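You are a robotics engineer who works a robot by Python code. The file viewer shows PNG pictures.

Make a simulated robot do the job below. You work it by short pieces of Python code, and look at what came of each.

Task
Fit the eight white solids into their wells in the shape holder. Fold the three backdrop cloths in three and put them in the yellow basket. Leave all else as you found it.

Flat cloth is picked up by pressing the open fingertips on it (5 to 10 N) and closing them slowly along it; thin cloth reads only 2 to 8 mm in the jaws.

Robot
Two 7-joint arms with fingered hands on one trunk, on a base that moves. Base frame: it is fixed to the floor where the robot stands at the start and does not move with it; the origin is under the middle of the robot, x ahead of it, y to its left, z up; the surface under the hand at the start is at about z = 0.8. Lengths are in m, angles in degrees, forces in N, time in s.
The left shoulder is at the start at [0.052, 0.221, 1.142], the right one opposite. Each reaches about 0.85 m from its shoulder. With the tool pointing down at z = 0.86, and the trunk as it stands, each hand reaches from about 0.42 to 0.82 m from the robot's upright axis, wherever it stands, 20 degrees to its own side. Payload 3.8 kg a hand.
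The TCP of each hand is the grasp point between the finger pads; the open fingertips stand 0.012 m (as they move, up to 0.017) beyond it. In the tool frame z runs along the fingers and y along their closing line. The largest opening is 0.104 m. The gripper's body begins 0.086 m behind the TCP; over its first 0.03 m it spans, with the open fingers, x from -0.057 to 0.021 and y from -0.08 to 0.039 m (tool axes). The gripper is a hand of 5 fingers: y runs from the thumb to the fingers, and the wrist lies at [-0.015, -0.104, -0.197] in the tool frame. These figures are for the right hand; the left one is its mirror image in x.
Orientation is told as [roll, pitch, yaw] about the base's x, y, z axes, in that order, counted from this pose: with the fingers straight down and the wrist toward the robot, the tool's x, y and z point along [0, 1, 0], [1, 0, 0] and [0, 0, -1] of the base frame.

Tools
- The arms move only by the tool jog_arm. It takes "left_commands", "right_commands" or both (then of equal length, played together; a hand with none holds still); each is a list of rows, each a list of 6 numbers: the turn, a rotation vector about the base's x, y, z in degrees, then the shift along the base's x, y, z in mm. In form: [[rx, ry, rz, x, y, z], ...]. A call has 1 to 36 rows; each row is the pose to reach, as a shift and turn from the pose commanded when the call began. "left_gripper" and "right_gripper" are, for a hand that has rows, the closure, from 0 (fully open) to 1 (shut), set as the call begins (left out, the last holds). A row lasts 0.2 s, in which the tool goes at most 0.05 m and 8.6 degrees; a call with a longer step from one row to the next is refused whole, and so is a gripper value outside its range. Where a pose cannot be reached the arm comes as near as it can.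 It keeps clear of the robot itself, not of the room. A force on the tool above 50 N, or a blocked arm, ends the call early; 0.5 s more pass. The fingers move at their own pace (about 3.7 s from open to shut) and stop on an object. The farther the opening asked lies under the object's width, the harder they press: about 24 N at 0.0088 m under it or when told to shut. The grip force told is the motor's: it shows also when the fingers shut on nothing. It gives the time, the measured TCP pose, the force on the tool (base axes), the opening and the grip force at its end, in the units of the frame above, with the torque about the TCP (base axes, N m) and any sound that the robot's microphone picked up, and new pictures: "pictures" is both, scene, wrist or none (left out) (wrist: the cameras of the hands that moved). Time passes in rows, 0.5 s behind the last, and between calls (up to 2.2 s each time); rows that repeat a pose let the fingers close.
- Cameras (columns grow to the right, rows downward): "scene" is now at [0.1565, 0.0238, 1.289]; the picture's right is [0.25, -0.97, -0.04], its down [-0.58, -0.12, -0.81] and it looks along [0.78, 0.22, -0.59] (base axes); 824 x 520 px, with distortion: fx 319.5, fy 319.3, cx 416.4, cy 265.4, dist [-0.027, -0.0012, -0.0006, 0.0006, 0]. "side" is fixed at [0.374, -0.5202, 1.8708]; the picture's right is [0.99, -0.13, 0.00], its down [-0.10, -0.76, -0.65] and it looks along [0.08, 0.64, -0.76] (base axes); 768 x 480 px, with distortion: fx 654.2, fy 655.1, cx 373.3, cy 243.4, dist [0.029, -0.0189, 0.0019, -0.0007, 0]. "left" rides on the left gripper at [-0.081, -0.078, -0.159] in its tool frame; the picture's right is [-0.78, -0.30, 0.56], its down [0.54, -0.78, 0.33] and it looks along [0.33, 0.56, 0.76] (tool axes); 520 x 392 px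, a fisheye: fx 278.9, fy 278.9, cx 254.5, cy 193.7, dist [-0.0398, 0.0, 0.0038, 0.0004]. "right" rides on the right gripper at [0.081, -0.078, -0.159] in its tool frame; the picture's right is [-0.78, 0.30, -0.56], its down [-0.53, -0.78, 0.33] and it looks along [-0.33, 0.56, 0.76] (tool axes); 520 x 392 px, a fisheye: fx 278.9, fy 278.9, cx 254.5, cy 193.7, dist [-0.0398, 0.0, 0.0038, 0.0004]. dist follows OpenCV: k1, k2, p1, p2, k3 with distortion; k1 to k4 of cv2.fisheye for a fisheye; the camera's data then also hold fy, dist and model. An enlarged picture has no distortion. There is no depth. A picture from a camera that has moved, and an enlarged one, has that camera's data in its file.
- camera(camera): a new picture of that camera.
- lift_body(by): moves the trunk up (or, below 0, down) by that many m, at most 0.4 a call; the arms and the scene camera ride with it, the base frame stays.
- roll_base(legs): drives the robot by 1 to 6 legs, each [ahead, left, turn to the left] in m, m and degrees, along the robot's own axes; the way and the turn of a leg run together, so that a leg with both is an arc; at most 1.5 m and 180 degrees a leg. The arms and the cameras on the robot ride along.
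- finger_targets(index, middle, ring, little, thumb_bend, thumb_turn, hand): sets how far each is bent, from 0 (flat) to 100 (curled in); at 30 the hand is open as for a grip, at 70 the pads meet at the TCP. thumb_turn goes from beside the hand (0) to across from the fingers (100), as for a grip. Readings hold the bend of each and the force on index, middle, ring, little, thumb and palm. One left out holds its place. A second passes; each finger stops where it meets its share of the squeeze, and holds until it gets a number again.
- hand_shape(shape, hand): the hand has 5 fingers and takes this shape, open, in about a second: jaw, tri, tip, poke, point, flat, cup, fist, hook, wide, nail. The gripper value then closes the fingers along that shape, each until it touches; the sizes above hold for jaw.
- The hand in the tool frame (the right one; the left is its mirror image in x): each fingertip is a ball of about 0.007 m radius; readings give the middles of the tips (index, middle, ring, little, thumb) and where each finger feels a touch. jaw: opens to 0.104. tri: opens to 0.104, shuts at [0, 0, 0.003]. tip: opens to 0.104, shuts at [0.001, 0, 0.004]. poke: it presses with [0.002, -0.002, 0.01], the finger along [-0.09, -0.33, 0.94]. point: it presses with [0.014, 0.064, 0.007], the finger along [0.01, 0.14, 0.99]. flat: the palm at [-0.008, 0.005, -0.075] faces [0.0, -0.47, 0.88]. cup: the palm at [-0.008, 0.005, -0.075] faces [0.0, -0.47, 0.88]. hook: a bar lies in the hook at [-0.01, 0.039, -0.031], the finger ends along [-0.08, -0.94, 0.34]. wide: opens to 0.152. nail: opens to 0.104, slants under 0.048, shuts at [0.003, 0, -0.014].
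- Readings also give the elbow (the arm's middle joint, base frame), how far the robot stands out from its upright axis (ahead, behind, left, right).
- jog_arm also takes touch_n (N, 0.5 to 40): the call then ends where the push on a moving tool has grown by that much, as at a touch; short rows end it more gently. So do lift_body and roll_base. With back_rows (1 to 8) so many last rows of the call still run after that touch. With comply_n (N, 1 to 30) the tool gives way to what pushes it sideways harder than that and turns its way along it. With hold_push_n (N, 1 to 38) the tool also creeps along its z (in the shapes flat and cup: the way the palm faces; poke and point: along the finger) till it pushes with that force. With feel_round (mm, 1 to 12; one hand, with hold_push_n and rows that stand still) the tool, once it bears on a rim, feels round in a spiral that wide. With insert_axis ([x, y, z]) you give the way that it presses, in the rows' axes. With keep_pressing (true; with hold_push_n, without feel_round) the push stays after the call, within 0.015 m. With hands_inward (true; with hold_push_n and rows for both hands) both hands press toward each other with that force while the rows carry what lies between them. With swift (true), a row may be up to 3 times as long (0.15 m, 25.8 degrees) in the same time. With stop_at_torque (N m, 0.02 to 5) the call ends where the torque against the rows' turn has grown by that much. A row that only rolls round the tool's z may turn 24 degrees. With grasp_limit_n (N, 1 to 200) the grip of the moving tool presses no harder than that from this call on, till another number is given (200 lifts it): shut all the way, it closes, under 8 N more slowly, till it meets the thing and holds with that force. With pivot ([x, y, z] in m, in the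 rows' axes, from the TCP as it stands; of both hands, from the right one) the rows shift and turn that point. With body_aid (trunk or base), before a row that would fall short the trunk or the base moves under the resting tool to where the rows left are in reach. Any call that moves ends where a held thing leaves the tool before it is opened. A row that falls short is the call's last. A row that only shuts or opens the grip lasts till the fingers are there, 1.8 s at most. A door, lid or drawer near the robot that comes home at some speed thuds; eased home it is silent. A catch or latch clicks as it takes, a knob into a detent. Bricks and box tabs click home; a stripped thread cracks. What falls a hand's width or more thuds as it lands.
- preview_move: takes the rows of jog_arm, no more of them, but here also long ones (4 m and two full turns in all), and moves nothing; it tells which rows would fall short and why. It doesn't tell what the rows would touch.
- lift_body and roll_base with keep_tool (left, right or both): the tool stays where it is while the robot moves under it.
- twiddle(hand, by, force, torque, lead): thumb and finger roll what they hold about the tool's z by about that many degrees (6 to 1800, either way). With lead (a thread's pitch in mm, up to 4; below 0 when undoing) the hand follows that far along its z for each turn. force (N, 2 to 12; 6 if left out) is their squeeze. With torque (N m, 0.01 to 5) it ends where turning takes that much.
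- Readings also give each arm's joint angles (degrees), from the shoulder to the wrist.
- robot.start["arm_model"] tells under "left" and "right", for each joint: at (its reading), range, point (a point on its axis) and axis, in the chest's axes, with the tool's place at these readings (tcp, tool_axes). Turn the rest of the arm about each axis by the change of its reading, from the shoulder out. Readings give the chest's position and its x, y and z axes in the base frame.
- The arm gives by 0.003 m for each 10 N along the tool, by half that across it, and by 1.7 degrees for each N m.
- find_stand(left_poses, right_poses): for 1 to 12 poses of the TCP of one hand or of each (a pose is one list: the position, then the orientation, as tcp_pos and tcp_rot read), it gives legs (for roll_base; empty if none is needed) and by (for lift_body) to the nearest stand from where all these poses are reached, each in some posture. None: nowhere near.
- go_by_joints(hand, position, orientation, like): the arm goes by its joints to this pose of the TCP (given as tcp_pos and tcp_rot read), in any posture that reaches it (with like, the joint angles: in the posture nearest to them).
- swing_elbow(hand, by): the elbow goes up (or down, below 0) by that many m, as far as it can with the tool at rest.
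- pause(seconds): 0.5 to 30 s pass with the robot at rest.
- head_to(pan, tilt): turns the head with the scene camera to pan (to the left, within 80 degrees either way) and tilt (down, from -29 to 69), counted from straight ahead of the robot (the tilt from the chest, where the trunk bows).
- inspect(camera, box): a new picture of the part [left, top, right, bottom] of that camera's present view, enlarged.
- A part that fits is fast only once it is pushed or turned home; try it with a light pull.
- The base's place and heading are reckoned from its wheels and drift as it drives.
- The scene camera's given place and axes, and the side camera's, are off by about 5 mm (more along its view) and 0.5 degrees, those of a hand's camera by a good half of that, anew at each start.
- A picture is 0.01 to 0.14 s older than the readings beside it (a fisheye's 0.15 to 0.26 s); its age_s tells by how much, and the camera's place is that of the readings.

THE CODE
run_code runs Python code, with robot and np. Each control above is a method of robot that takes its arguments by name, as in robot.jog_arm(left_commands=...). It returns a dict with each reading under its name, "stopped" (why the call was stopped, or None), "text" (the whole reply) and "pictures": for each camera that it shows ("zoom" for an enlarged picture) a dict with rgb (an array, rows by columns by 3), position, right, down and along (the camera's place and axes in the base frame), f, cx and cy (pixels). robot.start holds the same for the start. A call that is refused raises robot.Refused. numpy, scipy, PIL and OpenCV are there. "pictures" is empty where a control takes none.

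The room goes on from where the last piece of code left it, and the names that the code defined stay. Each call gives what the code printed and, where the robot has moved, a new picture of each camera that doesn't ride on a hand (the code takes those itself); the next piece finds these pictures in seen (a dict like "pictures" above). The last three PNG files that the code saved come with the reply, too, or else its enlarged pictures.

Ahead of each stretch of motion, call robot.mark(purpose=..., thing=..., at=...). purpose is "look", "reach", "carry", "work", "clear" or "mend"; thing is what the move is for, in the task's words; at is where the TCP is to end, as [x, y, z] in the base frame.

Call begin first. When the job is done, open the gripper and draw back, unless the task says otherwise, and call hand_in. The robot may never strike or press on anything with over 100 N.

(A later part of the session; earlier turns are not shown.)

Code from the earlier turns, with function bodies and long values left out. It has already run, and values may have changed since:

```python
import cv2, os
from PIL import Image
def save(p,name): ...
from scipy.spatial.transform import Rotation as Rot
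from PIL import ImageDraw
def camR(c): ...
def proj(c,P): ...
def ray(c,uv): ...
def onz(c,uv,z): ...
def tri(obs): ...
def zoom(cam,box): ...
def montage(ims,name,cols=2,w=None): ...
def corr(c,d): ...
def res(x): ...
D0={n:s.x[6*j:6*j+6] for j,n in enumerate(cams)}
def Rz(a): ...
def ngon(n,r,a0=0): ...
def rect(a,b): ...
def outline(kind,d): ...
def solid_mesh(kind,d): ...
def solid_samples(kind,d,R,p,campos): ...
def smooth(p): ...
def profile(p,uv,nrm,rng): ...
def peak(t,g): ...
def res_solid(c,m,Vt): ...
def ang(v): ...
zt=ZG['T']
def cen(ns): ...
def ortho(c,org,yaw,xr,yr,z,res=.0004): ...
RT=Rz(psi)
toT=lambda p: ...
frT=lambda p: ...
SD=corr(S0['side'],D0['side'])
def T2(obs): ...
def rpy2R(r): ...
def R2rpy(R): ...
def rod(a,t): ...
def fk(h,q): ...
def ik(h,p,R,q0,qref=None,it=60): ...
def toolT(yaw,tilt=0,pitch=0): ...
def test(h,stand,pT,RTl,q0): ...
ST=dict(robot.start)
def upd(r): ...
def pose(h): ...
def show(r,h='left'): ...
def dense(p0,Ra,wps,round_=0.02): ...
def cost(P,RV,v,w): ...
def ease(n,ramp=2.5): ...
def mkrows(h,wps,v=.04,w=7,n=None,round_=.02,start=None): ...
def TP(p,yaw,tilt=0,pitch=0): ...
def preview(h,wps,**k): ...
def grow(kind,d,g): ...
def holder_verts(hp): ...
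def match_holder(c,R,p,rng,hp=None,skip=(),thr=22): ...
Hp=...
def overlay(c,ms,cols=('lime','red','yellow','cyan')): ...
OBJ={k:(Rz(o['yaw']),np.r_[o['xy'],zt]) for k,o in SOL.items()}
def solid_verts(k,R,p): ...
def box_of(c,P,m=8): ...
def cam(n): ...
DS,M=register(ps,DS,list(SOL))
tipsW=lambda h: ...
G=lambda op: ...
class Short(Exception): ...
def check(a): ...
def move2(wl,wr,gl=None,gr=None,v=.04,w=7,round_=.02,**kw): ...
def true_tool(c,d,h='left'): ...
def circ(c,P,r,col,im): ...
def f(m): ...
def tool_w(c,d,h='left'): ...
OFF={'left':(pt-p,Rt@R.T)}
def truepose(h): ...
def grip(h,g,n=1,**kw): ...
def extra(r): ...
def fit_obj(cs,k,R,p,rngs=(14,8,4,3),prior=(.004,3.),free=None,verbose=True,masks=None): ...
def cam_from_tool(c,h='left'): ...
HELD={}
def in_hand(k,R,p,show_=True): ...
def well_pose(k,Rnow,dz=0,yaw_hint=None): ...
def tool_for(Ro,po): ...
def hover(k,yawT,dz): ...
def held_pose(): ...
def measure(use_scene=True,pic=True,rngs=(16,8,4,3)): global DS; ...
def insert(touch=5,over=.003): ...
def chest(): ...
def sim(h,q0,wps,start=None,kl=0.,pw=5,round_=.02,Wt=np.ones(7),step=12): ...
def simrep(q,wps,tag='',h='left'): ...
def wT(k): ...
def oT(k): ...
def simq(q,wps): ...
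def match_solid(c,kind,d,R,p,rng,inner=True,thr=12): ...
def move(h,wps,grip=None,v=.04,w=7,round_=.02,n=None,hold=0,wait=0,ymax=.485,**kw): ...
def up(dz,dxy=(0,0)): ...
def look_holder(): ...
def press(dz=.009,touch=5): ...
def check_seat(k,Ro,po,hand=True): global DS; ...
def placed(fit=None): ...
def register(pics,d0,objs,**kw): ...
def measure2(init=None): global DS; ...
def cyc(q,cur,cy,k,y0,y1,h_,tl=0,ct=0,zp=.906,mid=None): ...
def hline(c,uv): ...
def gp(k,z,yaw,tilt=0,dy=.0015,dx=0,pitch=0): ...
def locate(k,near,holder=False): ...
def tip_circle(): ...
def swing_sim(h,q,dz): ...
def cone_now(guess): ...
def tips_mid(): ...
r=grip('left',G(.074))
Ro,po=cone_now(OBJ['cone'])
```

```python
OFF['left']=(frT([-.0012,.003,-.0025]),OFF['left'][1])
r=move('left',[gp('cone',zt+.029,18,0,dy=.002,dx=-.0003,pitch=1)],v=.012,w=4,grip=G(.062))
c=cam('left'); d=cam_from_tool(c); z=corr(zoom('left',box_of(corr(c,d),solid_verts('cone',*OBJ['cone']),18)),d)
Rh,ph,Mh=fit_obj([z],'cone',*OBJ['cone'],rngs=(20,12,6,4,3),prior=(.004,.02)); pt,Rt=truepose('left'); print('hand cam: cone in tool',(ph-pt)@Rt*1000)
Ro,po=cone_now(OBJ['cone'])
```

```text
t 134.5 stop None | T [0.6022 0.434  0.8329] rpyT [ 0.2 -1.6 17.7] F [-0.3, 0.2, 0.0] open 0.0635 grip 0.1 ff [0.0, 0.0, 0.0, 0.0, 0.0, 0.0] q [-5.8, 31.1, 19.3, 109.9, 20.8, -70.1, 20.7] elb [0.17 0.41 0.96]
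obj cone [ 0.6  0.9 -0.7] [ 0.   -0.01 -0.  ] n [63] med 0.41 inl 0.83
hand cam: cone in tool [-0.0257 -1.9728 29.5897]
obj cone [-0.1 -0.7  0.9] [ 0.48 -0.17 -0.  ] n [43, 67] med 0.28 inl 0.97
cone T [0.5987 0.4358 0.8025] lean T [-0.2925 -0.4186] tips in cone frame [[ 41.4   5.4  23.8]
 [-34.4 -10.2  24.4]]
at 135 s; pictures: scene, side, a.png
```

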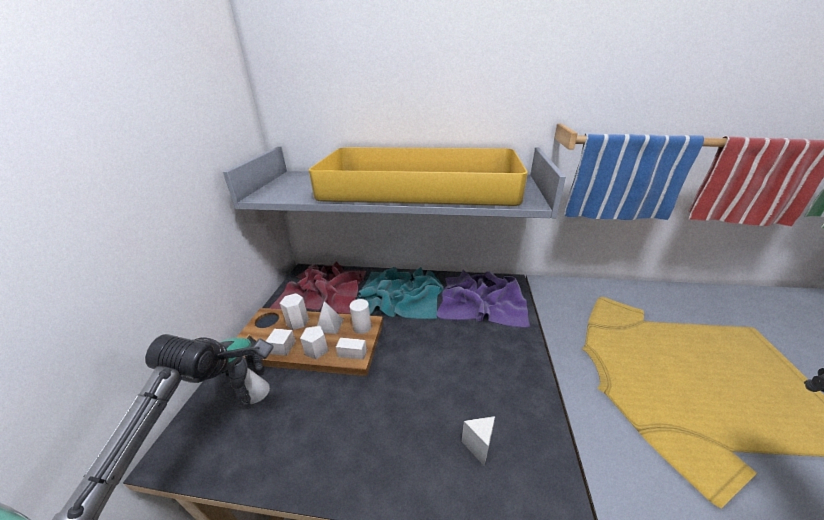

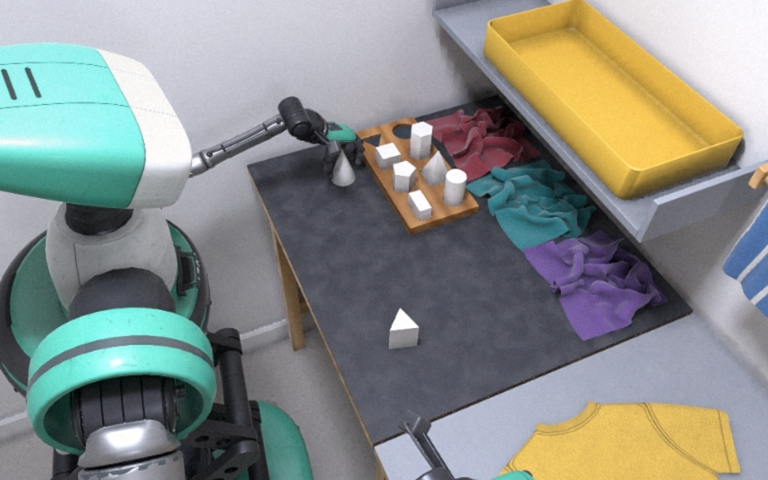

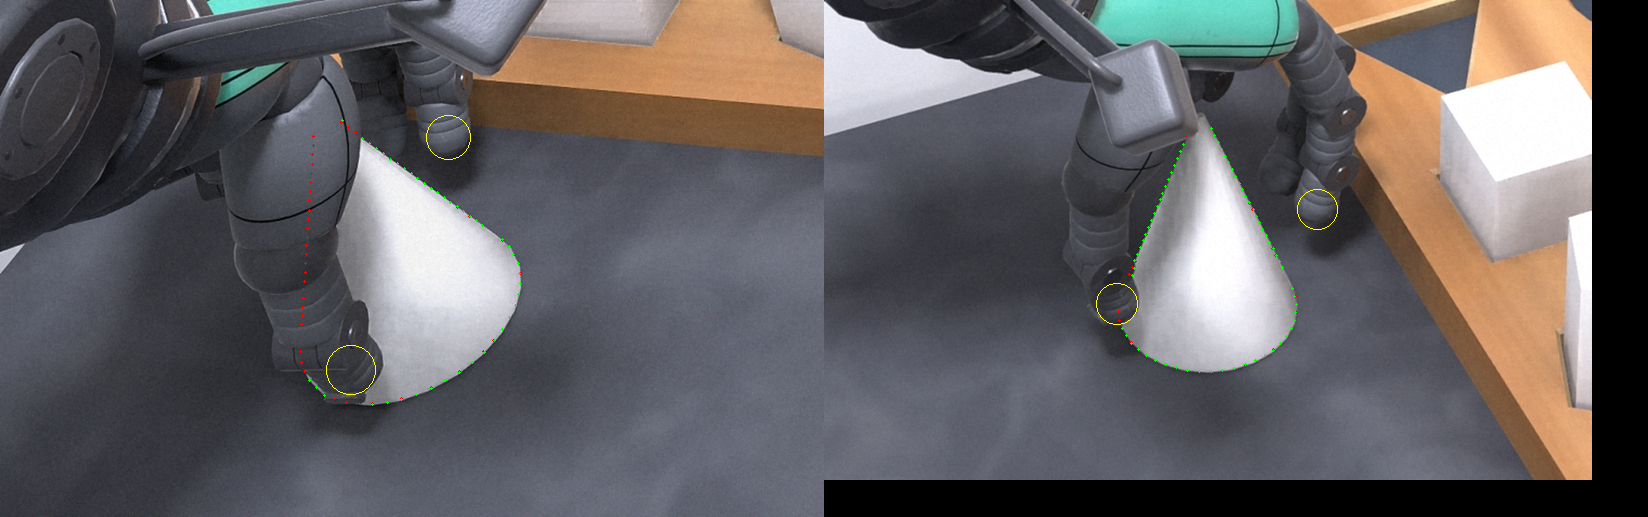

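```python
r=grip('left',1,n=1,grasp_limit_n=20); extra(r); print(ST['left_fingertips'],tip_circle(),ST.get('left_touch'))
```

```text
t 136.6 stop None | T [0.602  0.4343 0.8338] rpyT [ 0.3 -1.7 17.7] F [-0.5, 0.4, 1.6] open 0.0285 grip 19.7 ff [9.1, 10.0, 0.0, 0.0, 17.8, 0.1] q [-5.9, 31.1, 19.3, 110.0, 20.6, -70.0, 20.7] elb [0.17 0.41 0.96]
[[-0.0092, 0.021, 0.0036], [0.0088, 0.0216, 0.0045], [0.0255, -0.007, -0.0609], [0.037, -0.0086, -0.0665], [0.0007, -0.0252, 0.0028]] (array([ 0.0005, -0.0011]), np.float64(0.02412815266954574)) [[-0.0079, 0.0168, 0.0056], [0.0059, 0.0198, 0.0086], None, None, [0.0006, -0.0196, 0.0051]]
at 137 s; pictures: scene, side
```

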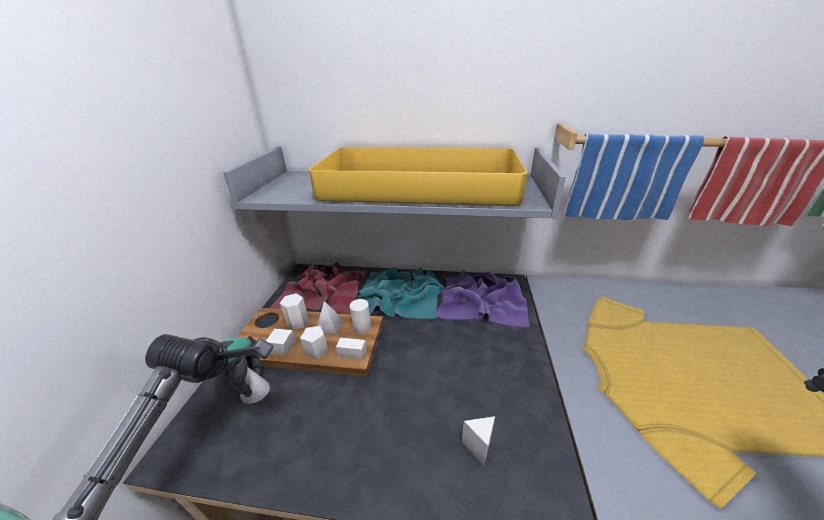

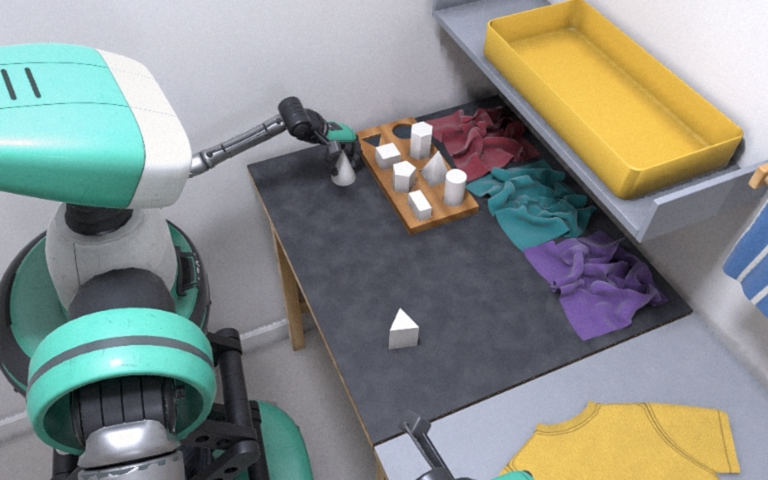

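```python
pt,Rt=truepose('left'); Ro,po=OBJ['cone']; HELD.update(k='cone',R=Rt.T@Ro,p=Rt.T@(po-pt))
robot.mark(purpose='carry',thing='white cone',at=list(well_pose('cone',np.eye(3),.02)[1]))
r=move('left',[up(.012),TP([.625,.485,.864],15,4,1)],v=.012,w=2,round_=.008); extra(r); print(ST['left_fingertips'],tip_circle(),ST.get('left_touch'))
```

```text
t 138.9 stop None | T [0.6265 0.4813 0.8658] rpyT [ 3.5 -1.2 15. ] F [0.0, -0.1, -0.9] open 0.0267 grip 19.6 ff [8.7, 8.3, 0.1, 0.0, 16.8, 0.0] q [0.2, 38.0, 20.7, 103.0, 26.9, -72.1, 13.7] elb [0.2  0.44 0.98]
[[-0.0097, 0.0186, 0.0039], [0.0108, 0.0188, 0.0038], [0.0256, -0.0046, -0.0647], [0.0374, -0.0054, -0.0697], [0.0006, -0.0233, 0.0027]] (array([ 0.0007, -0.001 ]), np.float64(0.022251520104926387)) [[-0.0069, 0.0152, 0.0055], [0.006, 0.0157, 0.0085], None, None, [-0.0011, -0.0176, 0.0044]]
at 139 s; pictures: scene, side
```

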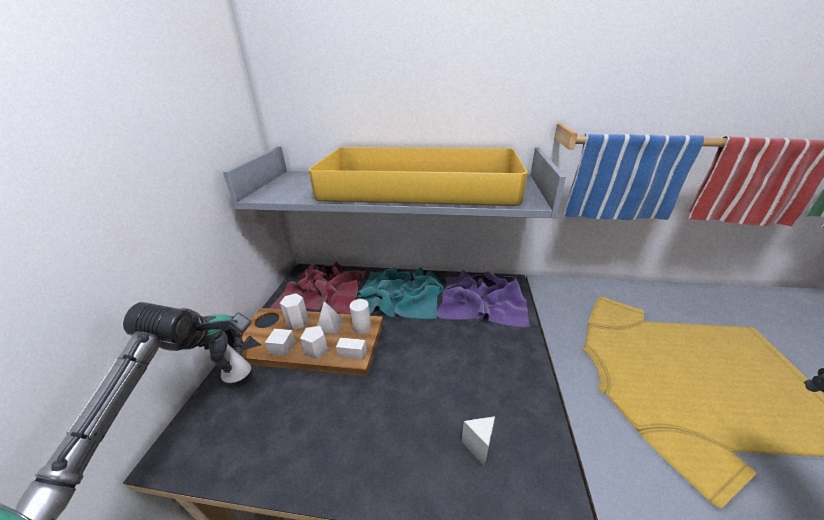

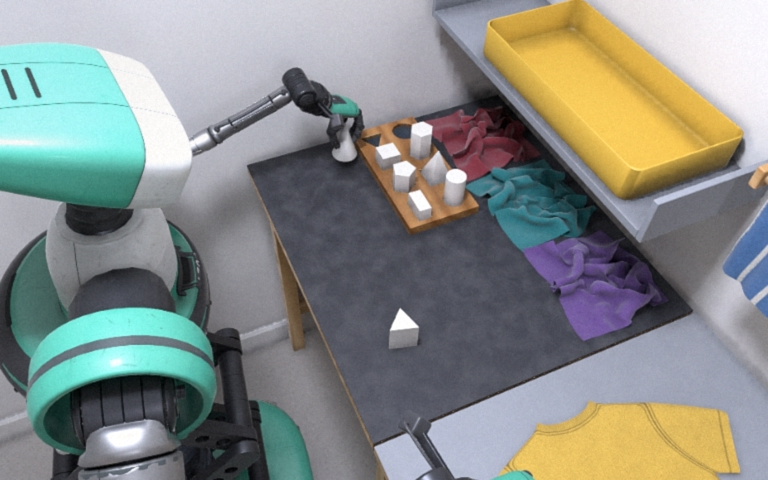

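```python
Ro,po=held_pose(); print(toT(po)); Ro,po=cone_now((Ro,po-[0,0,.004]))
```

```text
[0.6226 0.4848 0.8336]
obj cone [ 0.7  0.2 -0.1] [-1.82  0.78 -0.  ] n [51, 56] med 0.24 inl 0.91
cone T [0.6224 0.4837 0.8294] lean T [ 2.5788 -1.4085] tips in cone frame [[ 22.2  -1.8  30.7]
 [-20.9  -4.9  30.1]]
at 139 s; pictures: a.png
```

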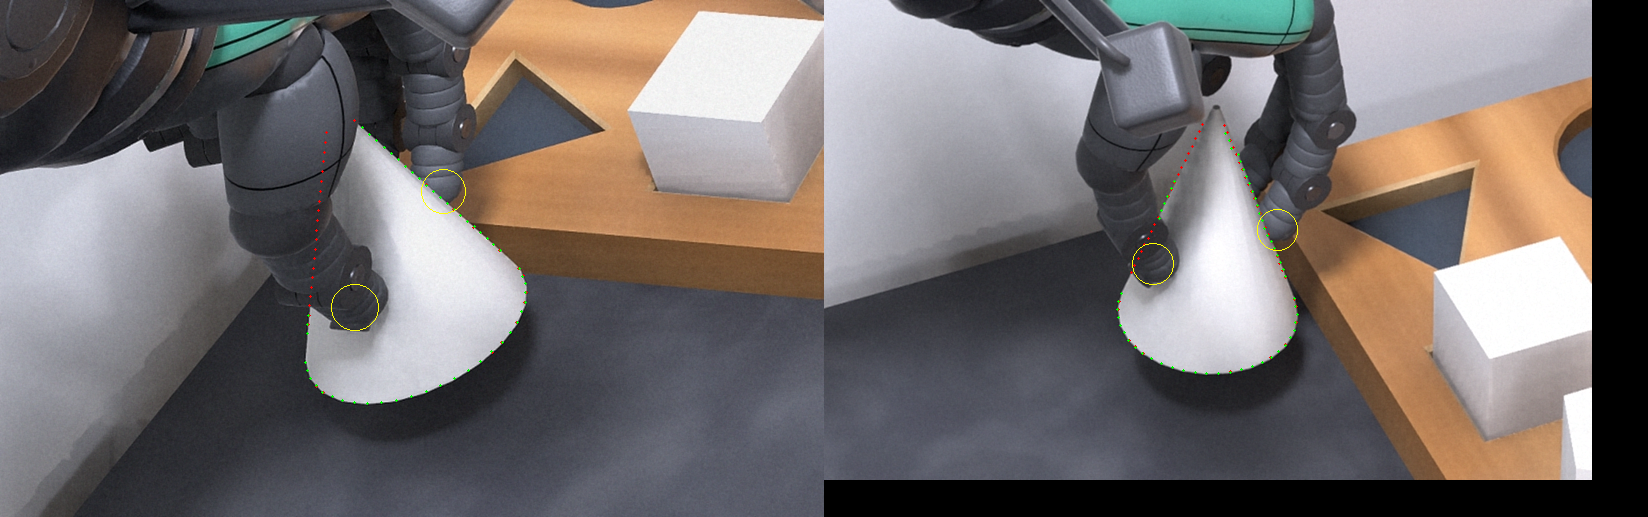

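```python
pt,Rt=truepose('left'); HELD.update(k='cone',R=Rt.T@Ro,p=Rt.T@(po-pt))
Rg=RT@toolT(10,6,3); pw=well_pose('cone',np.eye(3),.014)[1]; pg=pw-Rg@HELD['p']+frT([.001,-.001,0]); print(toT(pg))
r=move('left',[(pg+frT([-.14,-.008,.002]),Rg),(pg,Rg)],v=.028,w=3,round_=.012); extra(r); print(ST['left_fingertips'],tip_circle(),ST.get('left_touch'))
Ro,po=held_pose(); Ro,po=cone_now((Ro,po-[0,0,(.0223-tip_circle()[1])/.4])); print('to well',toT(po-well_pose('cone',np.eye(3))[1])*1000)
```

```text
[0.7936 0.5052 0.8713]
t 141.3 stop None | T [0.7944 0.5026 0.8732] rpyT [ 6.1 -3.3  9.2] F [-0.1, 0.3, -0.8] open 0.0267 grip 19.8 ff [8.8, 8.4, 0.0, 0.0, 16.9, 0.1] q [44.5, 36.9, -2.4, 54.2, 25.3, -57.6, -2.8] elb [0.36 0.4  1.04]
[[-0.0097, 0.0186, 0.0039], [0.0108, 0.0188, 0.0038], [0.0256, -0.0046, -0.0647], [0.0374, -0.0054, -0.0697], [0.0006, -0.0233, 0.0027]] (array([ 0.0007, -0.001 ]), np.float64(0.022251520104926387)) [[-0.0081, 0.0149, 0.0054], [0.0066, 0.0158, 0.0085], None, None, [-0.0009, -0.0178, 0.0034]]
obj cone [-2.2  1.5 -0.3] [-1.    0.21  0.  ] n [51, 50] med 0.29 inl 0.94
cone T [0.7891 0.5083 0.8363] lean T [ 1.2732 -3.6266] tips in cone frame [[ 24.2  -3.3  31.4]
 [-18.8  -6.5  30.4]]
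to well [-1.497   0.9168 13.0064]
at 141 s; pictures: scene, side, a.png
```

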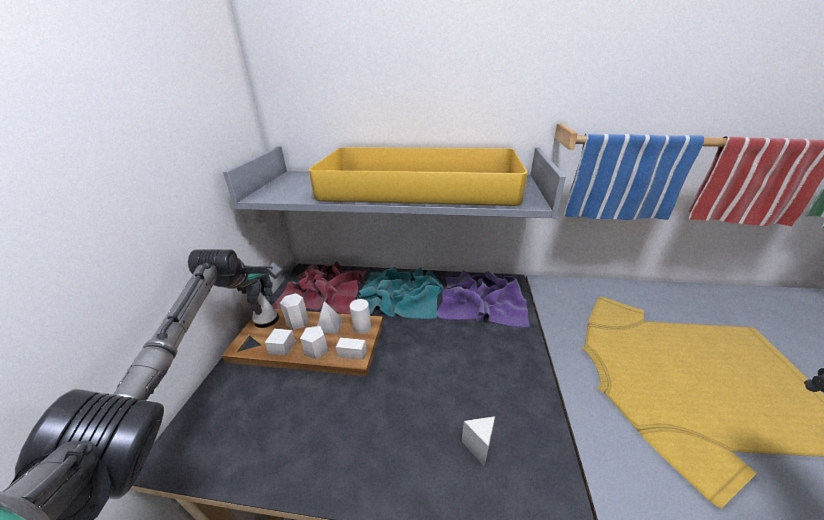

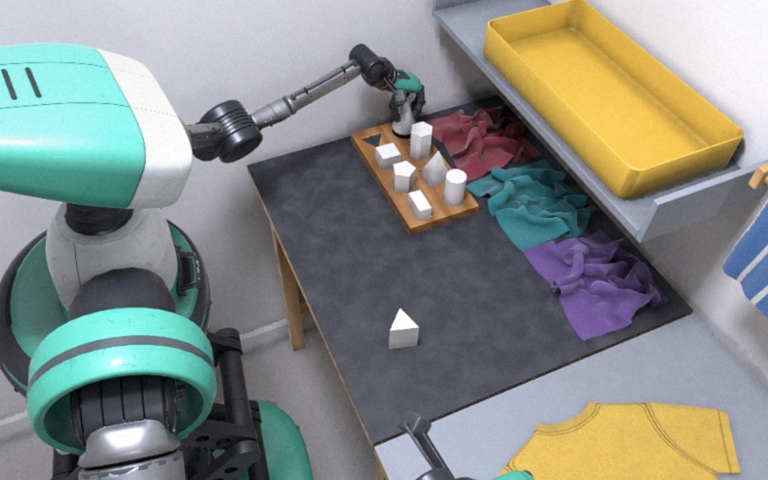

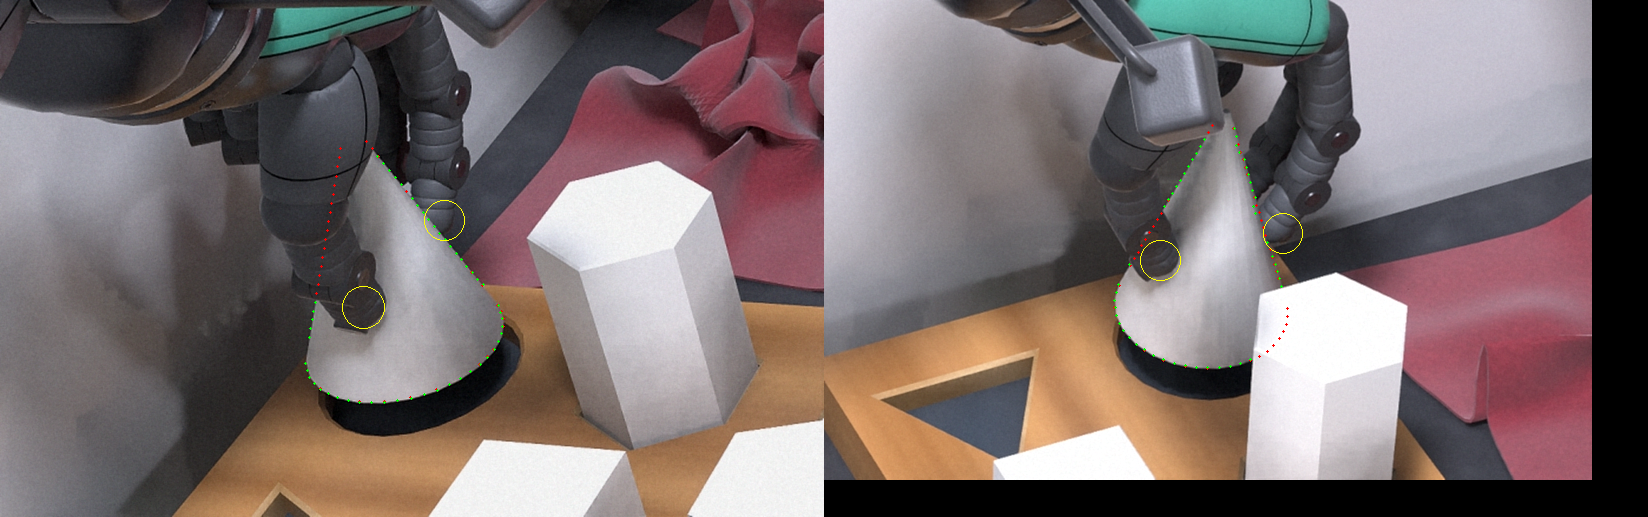

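```python
pt,Rt=truepose('left'); HELD.update(k='cone',R=Rt.T@Ro,p=Rt.T@(po-pt)); keep=(dict(HELD),OFF['left'])
Ro2,po2=measure2()
```

```text
obj cone [ 0.1  0.  -0.4] [ 0.18 -0.06  0.  ] n [51, 50] med 0.34 inl 0.94
scene+side base-well T mm [-1.29  1.04 12.63] rot T [ 3.79  1.17 -0.07]
reg [0.5 4.2 0.8] [-0.09  0.26  0.24] n 130 med 0.32 inl 0.95
hand       base-well T mm [-2.54  0.33 13.84] rot T [ 4.09  1.29 -0.08]
obj cone [-0.7 -0.9  0.8] [-0.17  0.18 -0.  ] n [59, 51, 54] med 0.52 inl 0.71
all        base-well T mm [-2.37  0.27 13.46] rot T [ 3.67  1.39 -0.07]
in tool [-2.2697 -3.6435 35.5449] true-told T [-4.1731  3.8648 -0.6975]
at 141 s; pictures: a.png
```

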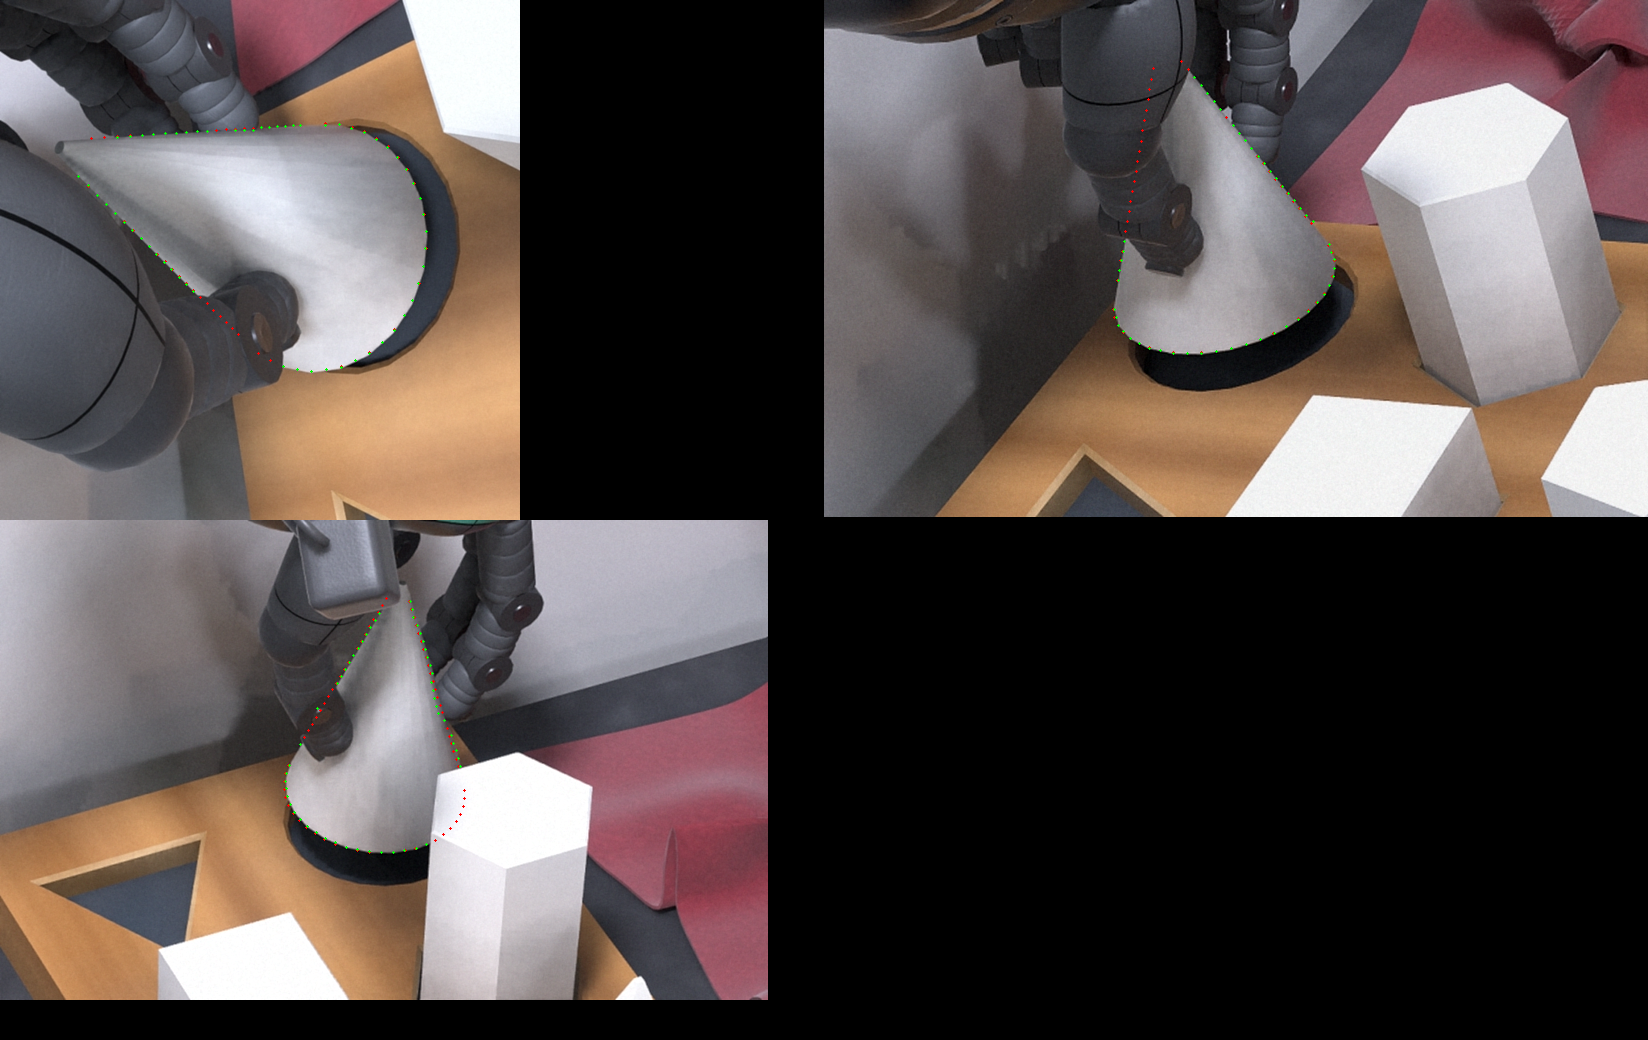

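```python
r=move('left',[up(-.007,(.0016,-.0005)),up(-.0225,(.0016,-.0005))],v=.005,round_=.002,touch_n=5); extra(r); print(tip_circle())
Ro,po=held_pose(); print((po[2]-Hp[2])*1000); Ro,po=check_seat('cone',Ro,po,hand=False)
```

```text
t 143.0 stop stopped in row 6 (left hand): the force on the tool changed by as much as was asked; the commanded pose now lies on the row's line, as far along as the tool got | T [0.7964 0.5029 0.8602] rpyT [ 6.1 -3.5  9.3] F [-0.7, 1.0, 0.9] open 0.0214 grip 20.0 ff [8.9, 10.3, 0.0, 0.0, 15.6, 0.1] q [44.8, 36.2, -2.7, 51.8, 25.0, -55.3, -3.3] elb [0.36 0.4  1.04]
(array([-0.0012, -0.0007]), np.float64(0.018749353848479398))
0.4507669048267049
obj cone [-0.4  1.  -8.6] [-2.68 -1.25 -0.  ] n [26, 28] med 0.29 inl 0.89
cone base-well T mm [-0.06 -0.51 -8.24] rot T [ 0.78  0.74 -0.  ]
at 143 s; pictures: scene, side, a.png
```

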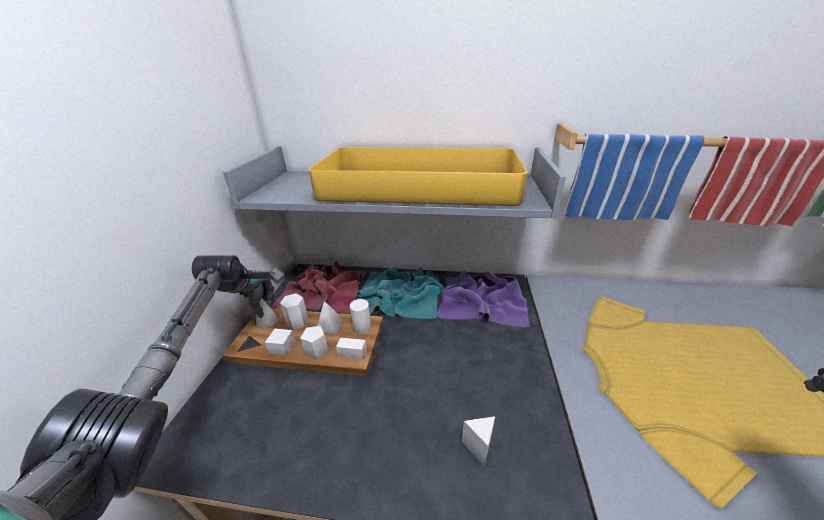

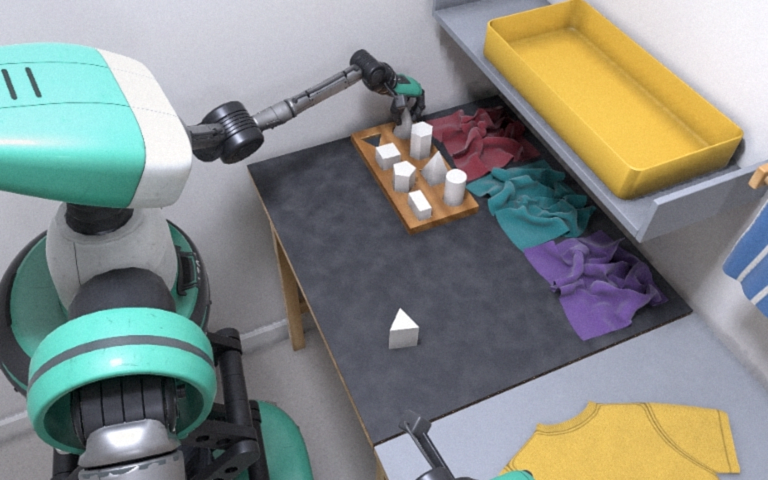

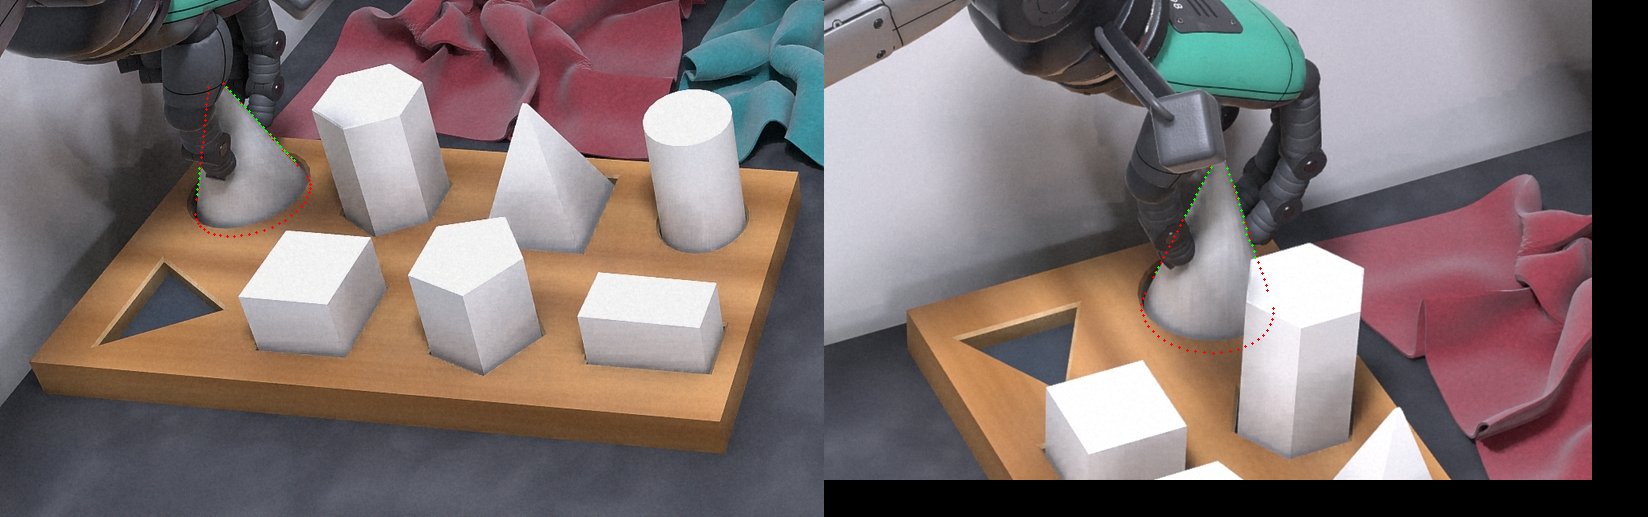

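```python
import glob
fs=sorted(glob.glob('/workdir/runs/start0/*')+glob.glob('/workdir/runs/start0/*/*')); print(len(fs)); print(fs[:5],fs[-12:]); print(os.getcwd())
z=[f for f in fs if 'zoom' in f]; 
if z: print(Image.open(z[-1]).info)
```

```text
654
['/workdir/runs/start0/a.png', '/workdir/runs/start0/b.png', '/workdir/runs/start0/c.png', '/workdir/runs/start0/l.png', '/workdir/runs/start0/now.json'] ['/workdir/runs/start0/pics/376_scene.json', '/workdir/runs/start0/pics/376_scene.png', '/workdir/runs/start0/pics/376_side.json', '/workdir/runs/start0/pics/376_side.png', '/workdir/runs/start0/printed.txt', '/workdir/runs/start0/r.png', '/workdir/runs/start0/s0.png', '/workdir/runs/start0/s1.png', '/workdir/runs/start0/s2.png', '/workdir/runs/start0/z0.png', '/workdir/runs/start0/z1.png', '/workdir/runs/start0/z2.png']
/workdir/runs/start0
{}
at 143 s; pictures: none, as the robot has not moved
```

```python
import json
zj=sorted(glob.glob('pics/*_zoom.json')); print(open(zj[-1]).read()[:500])
def loadpic(fj):
    j=json.load(open(fj)); j={k:(np.array(v) if isinstance(v,list) else v) for k,v in j.items()}; j['rgb']=np.array(Image.open(fj[:-4]+'png').convert('RGB')); return j
cand=[f for f in zj if abs(json.load(open(f))['position'][2]-1.36)<.05]
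th=[Image.open(f[:-4]+'png').resize((275,172)) for f in cand]
for t,f in zip(th,cand): ImageDraw.Draw(t).text((3,3),f[5:8],fill='yellow')
montage(th,'a.png',7); print(len(cand))
```

```text
{"position": [0.374, -0.5202, 1.8708], "right": [0.9917, -0.1286, 0.0], "down": [-0.0982, -0.757, -0.646], "along": [0.0831, 0.6406, -0.7633], "f": 3661.4, "cx": 209.3, "cy": 923.9, "age_s": 0.113}
40
at 143 s; pictures: a.png
```

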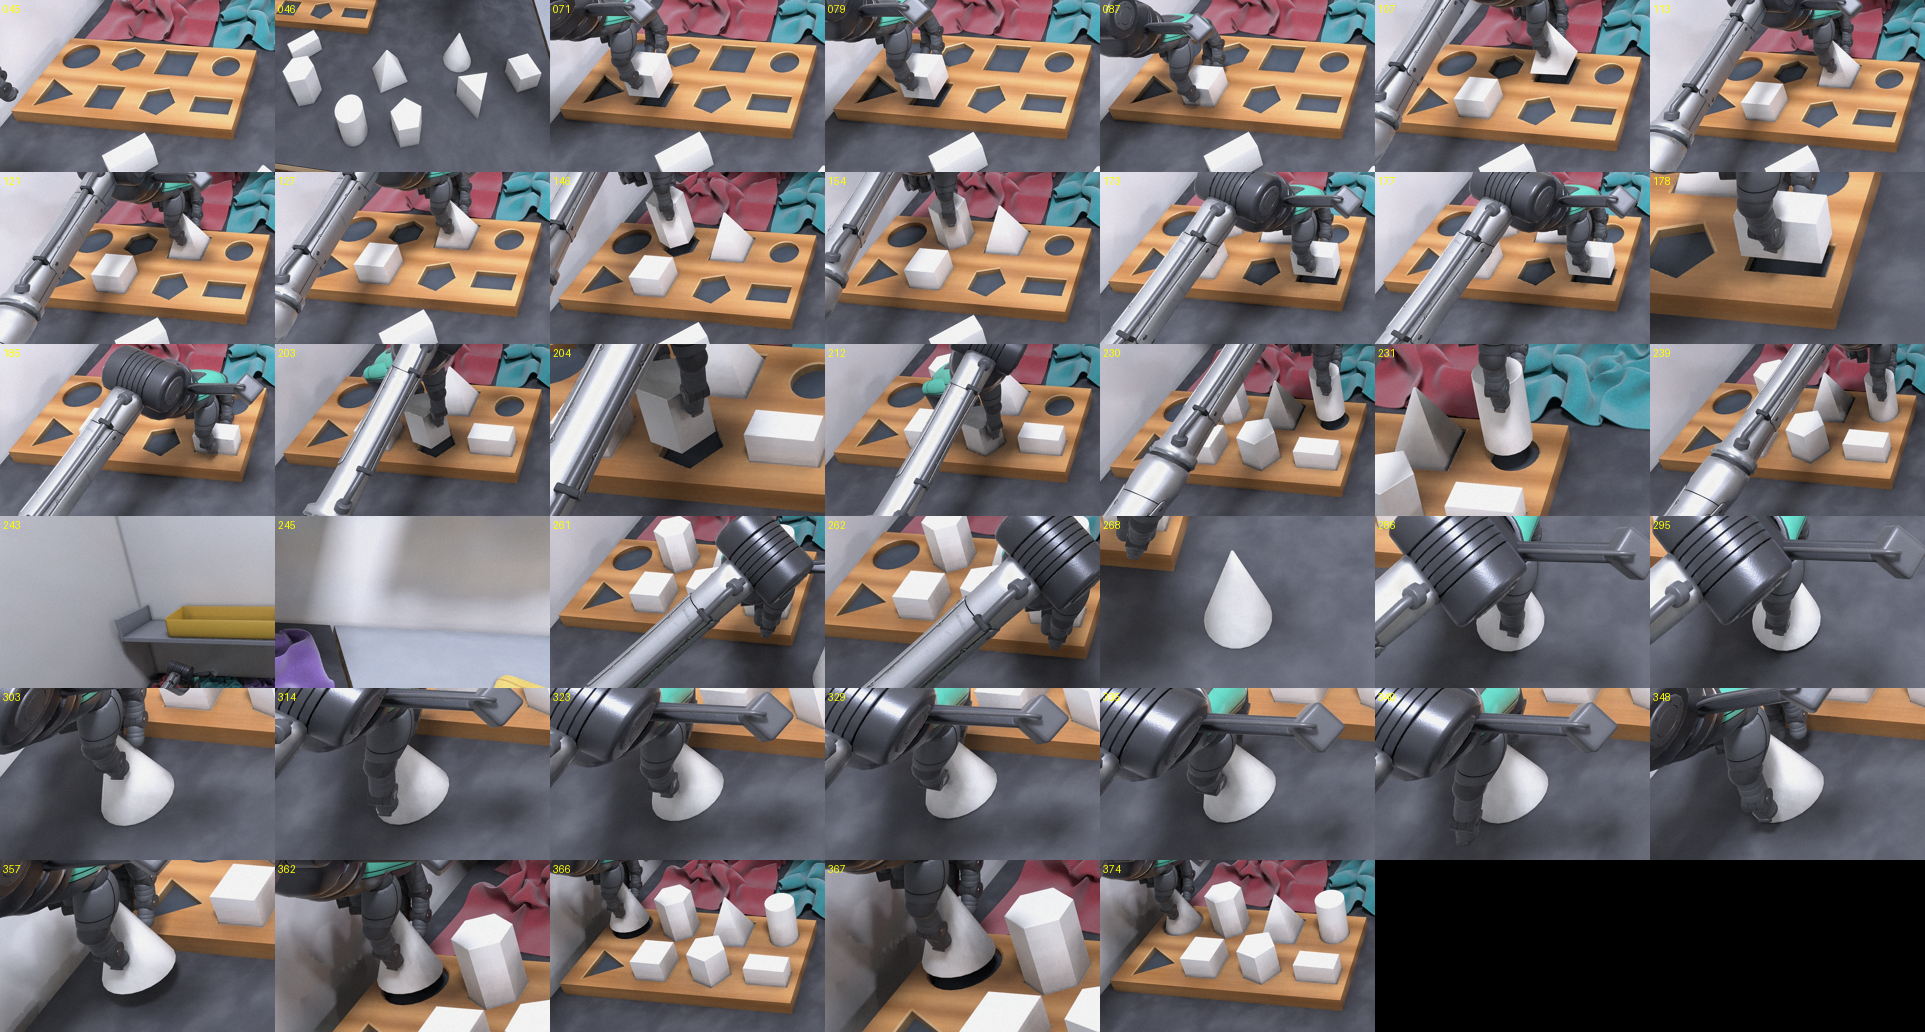

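```python
c212=corr(loadpic('pics/212_zoom.json'),DS); tcp=np.array([.7079,.3398])
o,d=hline(c212,[[293,130],[295,145],[300,160],[312,178],[327,190]])
for q in d: print(np.degrees(np.arctan2(q[1],q[0])).round(1),'extent',((o-tcp)@np.array([-q[1],q[0]])).round(4))
Image.fromarray(c212['rgb'][60:260,240:500]).resize((1040,800),Image.LANCZOS).save('a.png')
```

```text
37.7 extent 0.0571
37.9 extent 0.0582
37.9 extent 0.0582
37.6 extent 0.056
37.2 extent 0.0519
at 143 s; pictures: a.png
```

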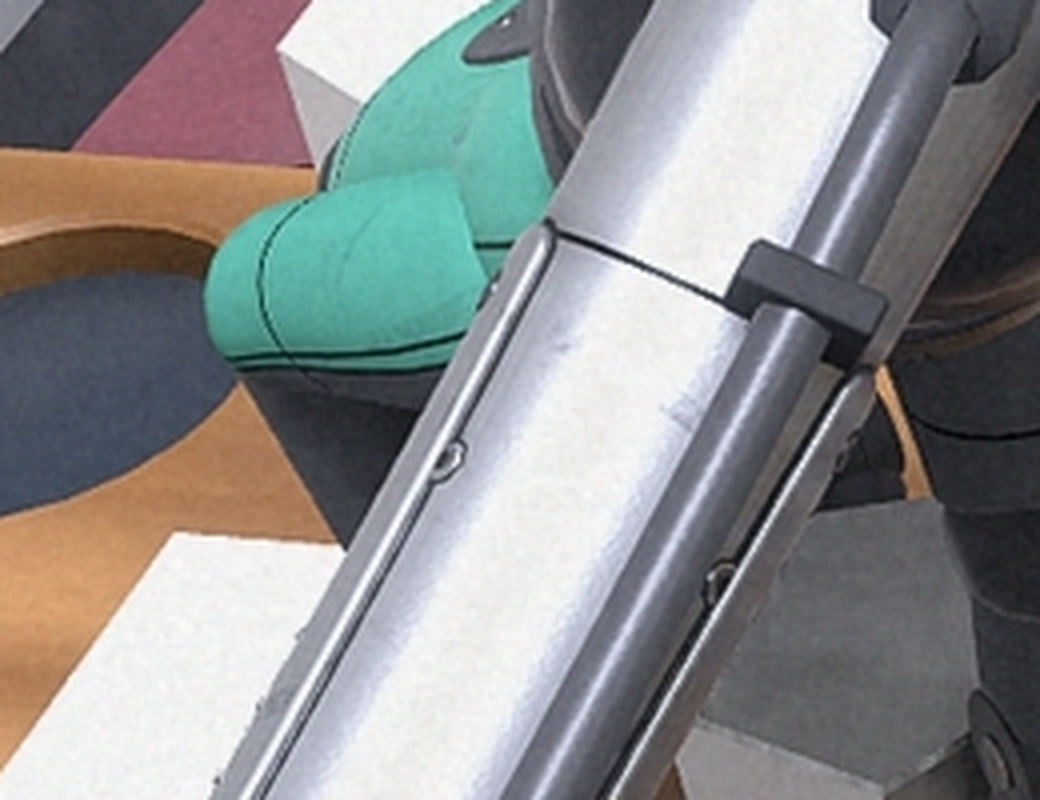

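```python
q0=np.array(ST['left_joint angles']); t_=oT('tri'); u=wT('tri')
for y0,mid in ((-45.5,[TP([.74,.33,.925],10,3),TP([.64,.06,.915],0,3)]),(-45.5,[TP([.62,.2,.925],-20,3)]),(74.5,[TP([.64,.2,.925],50,3)])):
    q=simrep(q0,[TP([.795,.505,.925],9,6)]+mid+[TP([t_[0],t_[1],.89],y0,3),TP([t_[0],t_[1],.852],y0,3)],' tri pick')
    for dz in (0,-.03,-.05):
        q1=q if dz==0 else swing_sim('left',q,dz)[0]
        simrep(q1,[TP([t_[0]+.01,t_[1],.89],y0,3),TP([.62,.12,.93],25,3),TP([.66,.38,.94],30,3),TP([u[0],u[1],.93],30,3),TP([u[0],u[1],.865],30,3)],'  put %g'%dz)
```

```text
tri pick  q [ 35.  29. -54. 114.  26. -72.  23.] elbow end [0.33 0.35 0.98] max y 0.40 min z 0.98 q4 52..116 q6 min -95 q2 min 20
  put 0    q [ 33.  65. -31.  80.  39. -61.  49.] elbow end [0.29 0.5  1.1 ] max y 0.51 min z 0.99 q4 80..118 q6 min -109 q2 min 29
  put -0.03 q [ 26.  56. -14.  80.  32. -66.  41.] elbow end [0.28 0.48 1.06] max y 0.48 min z 0.96 q4 80..118 q6 min -110 q2 min 22
  put -0.05 q [ 23.  47.  -2.  80.  23. -70.  33.] elbow end [0.29 0.45 1.02] max y 0.45 min z 0.94 q4 80..118 q6 min -110 q2 min 15
 tri pick  q [ 33.  28. -51. 114.  25. -73.  21.] elbow end [0.32 0.35 0.98] max y 0.43 min z 0.98 q4 52..122 q6 min -81 q2 min 28
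  put 0    q [ 31.  63. -27.  80.  38. -62.  47.] elbow end [0.29 0.49 1.09] max y 0.50 min z 0.98 q4 80..118 q6 min -110 q2 min 28
  put -0.03 q [ 24.  53.  -9.  80.  29. -68.  38.] elbow end [0.29 0.47 1.05] max y 0.47 min z 0.95 q4 80..118 q6 min -110 q2 min 20
  put -0.05 q [ 24.  42.   3.  80.  19. -72.  29.] elbow end [0.29 0.43 1.01] max y 0.44 min z 0.93 q4 80..118 q6 min -110 q2 min 11
 tri pick  q [  29.  -22.  -32.   76.  -42. -125.  101.] elbow end [0.28 0.11 0.97] max y 0.41 min z 0.96 q4 52..103 q6 min -130 q2 min -22
  put 0    q [ 25.  33.  13.  80.  11. -74.  20.] elbow end [0.3  0.4  0.99] max y 0.40 min z 0.94 q4 77..114 q6 min -127 q2 min -22
  put -0.03 q [ 25.  34.  11.  80.  12. -74.  22.] elbow end [0.3  0.41 0.99] max y 0.41 min z 0.94 q4 77..114 q6 min -129 q2 min -20
  put -0.05 q [ 25.  34.  11.  80.  12. -74.  22.] elbow end [0.3  0.41 0.99] max y 0.41 min z 0.94 q4 77..114 q6 min -129 q2 min -20
at 143 s; pictures: none, as the robot has not moved
```

```python
placed(); a=oT('tri'); OFF['left']=(frT([-.002,.004,-.002]),OFF['left'][1])
robot.mark(purpose='clear',thing='white cone',at=list(up(.065)[0]))
r=grip('left',G(.050))
robot.mark(purpose='reach',thing='white triangular prism',at=list(frT([a[0],a[1],.853])))
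r=move('left',[up(.068),TP([.75,.42,.928],8,5),TP([.62,.16,.925],-20,3),gp('tri',.893,-45.5,3,dy=.004)],round_=.012,grip=G(.070),hold=1)
OFF['left']=(frT([.002,.005,-.003]),Rot.from_rotvec(np.radians([0,.4,.2])).as_matrix())
c=cam('left'); d=cam_from_tool(c); z=corr(zoom('left',box_of(corr(c,d),solid_verts('tri',*OBJ['tri']),18)),d)
Rh,ph,Mh=fit_obj([z],'tri',*OBJ['tri'],rngs=(24,14,8,4,3),prior=(.004,.3)); pt,Rt=truepose('left'); print('tri in tool',(ph-pt)@Rt*1000, toT(ph-OBJ['tri'][1])*1000)
tp=np.array(ST['left_fingertips'])[[0,1,4]]@Rt.T+pt; s_=cam('scene')
cs=[corr(zoom('scene',box_of(corr(s_,DS),np.r_[tp,solid_verts('tri',*OBJ['tri'])],12)),DS),corr(zoom('side',box_of(SD,tp,25)),D0['side'])]
montage([circ(c_,tp,.0065,'yellow',overlay(c_,[proj(c_,solid_verts('tri',*OBJ['tri']))])) for c_ in cs]+[overlay(z,[Mh[0][1]['alluv'],Mh[0][1]['uv']],('red','lime'))],'a.png')
```

```text
t 144.7 stop None | T [0.7966 0.5019 0.8594] rpyT [ 6.1 -3.4  9.2] F [-0.4, -0.1, -0.2] open 0.0501 grip 0.1 ff [0.0, 0.0, 0.0, 0.0, 0.1, 0.0] q [44.8, 36.1, -2.7, 51.7, 25.0, -55.3, -3.3] elb [0.36 0.4  1.04]
t 149.3 stop None | T [ 0.5412 -0.0256  0.8952] rpyT [  2.9  -0.1 -45.4] F [-0.2, 0.0, -0.1] open 0.066 grip 0.1 ff [0.0, 0.0, 0.0, 0.0, 0.0, 0.0] q [26.2, 15.2, -38.1, 115.8, 19.6, -84.9, 8.7] elb [0.3  0.29 0.95]
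obj tri [-0.8  0.5  2. ] [-0.42 -0.14  0.1 ] n [94] med 0.10 inl 0.99
tri in tool [-7.6246 -6.4233 88.4656] [-0.5903  0.494   1.9779]
at 149 s; pictures: scene, side, a.png
```

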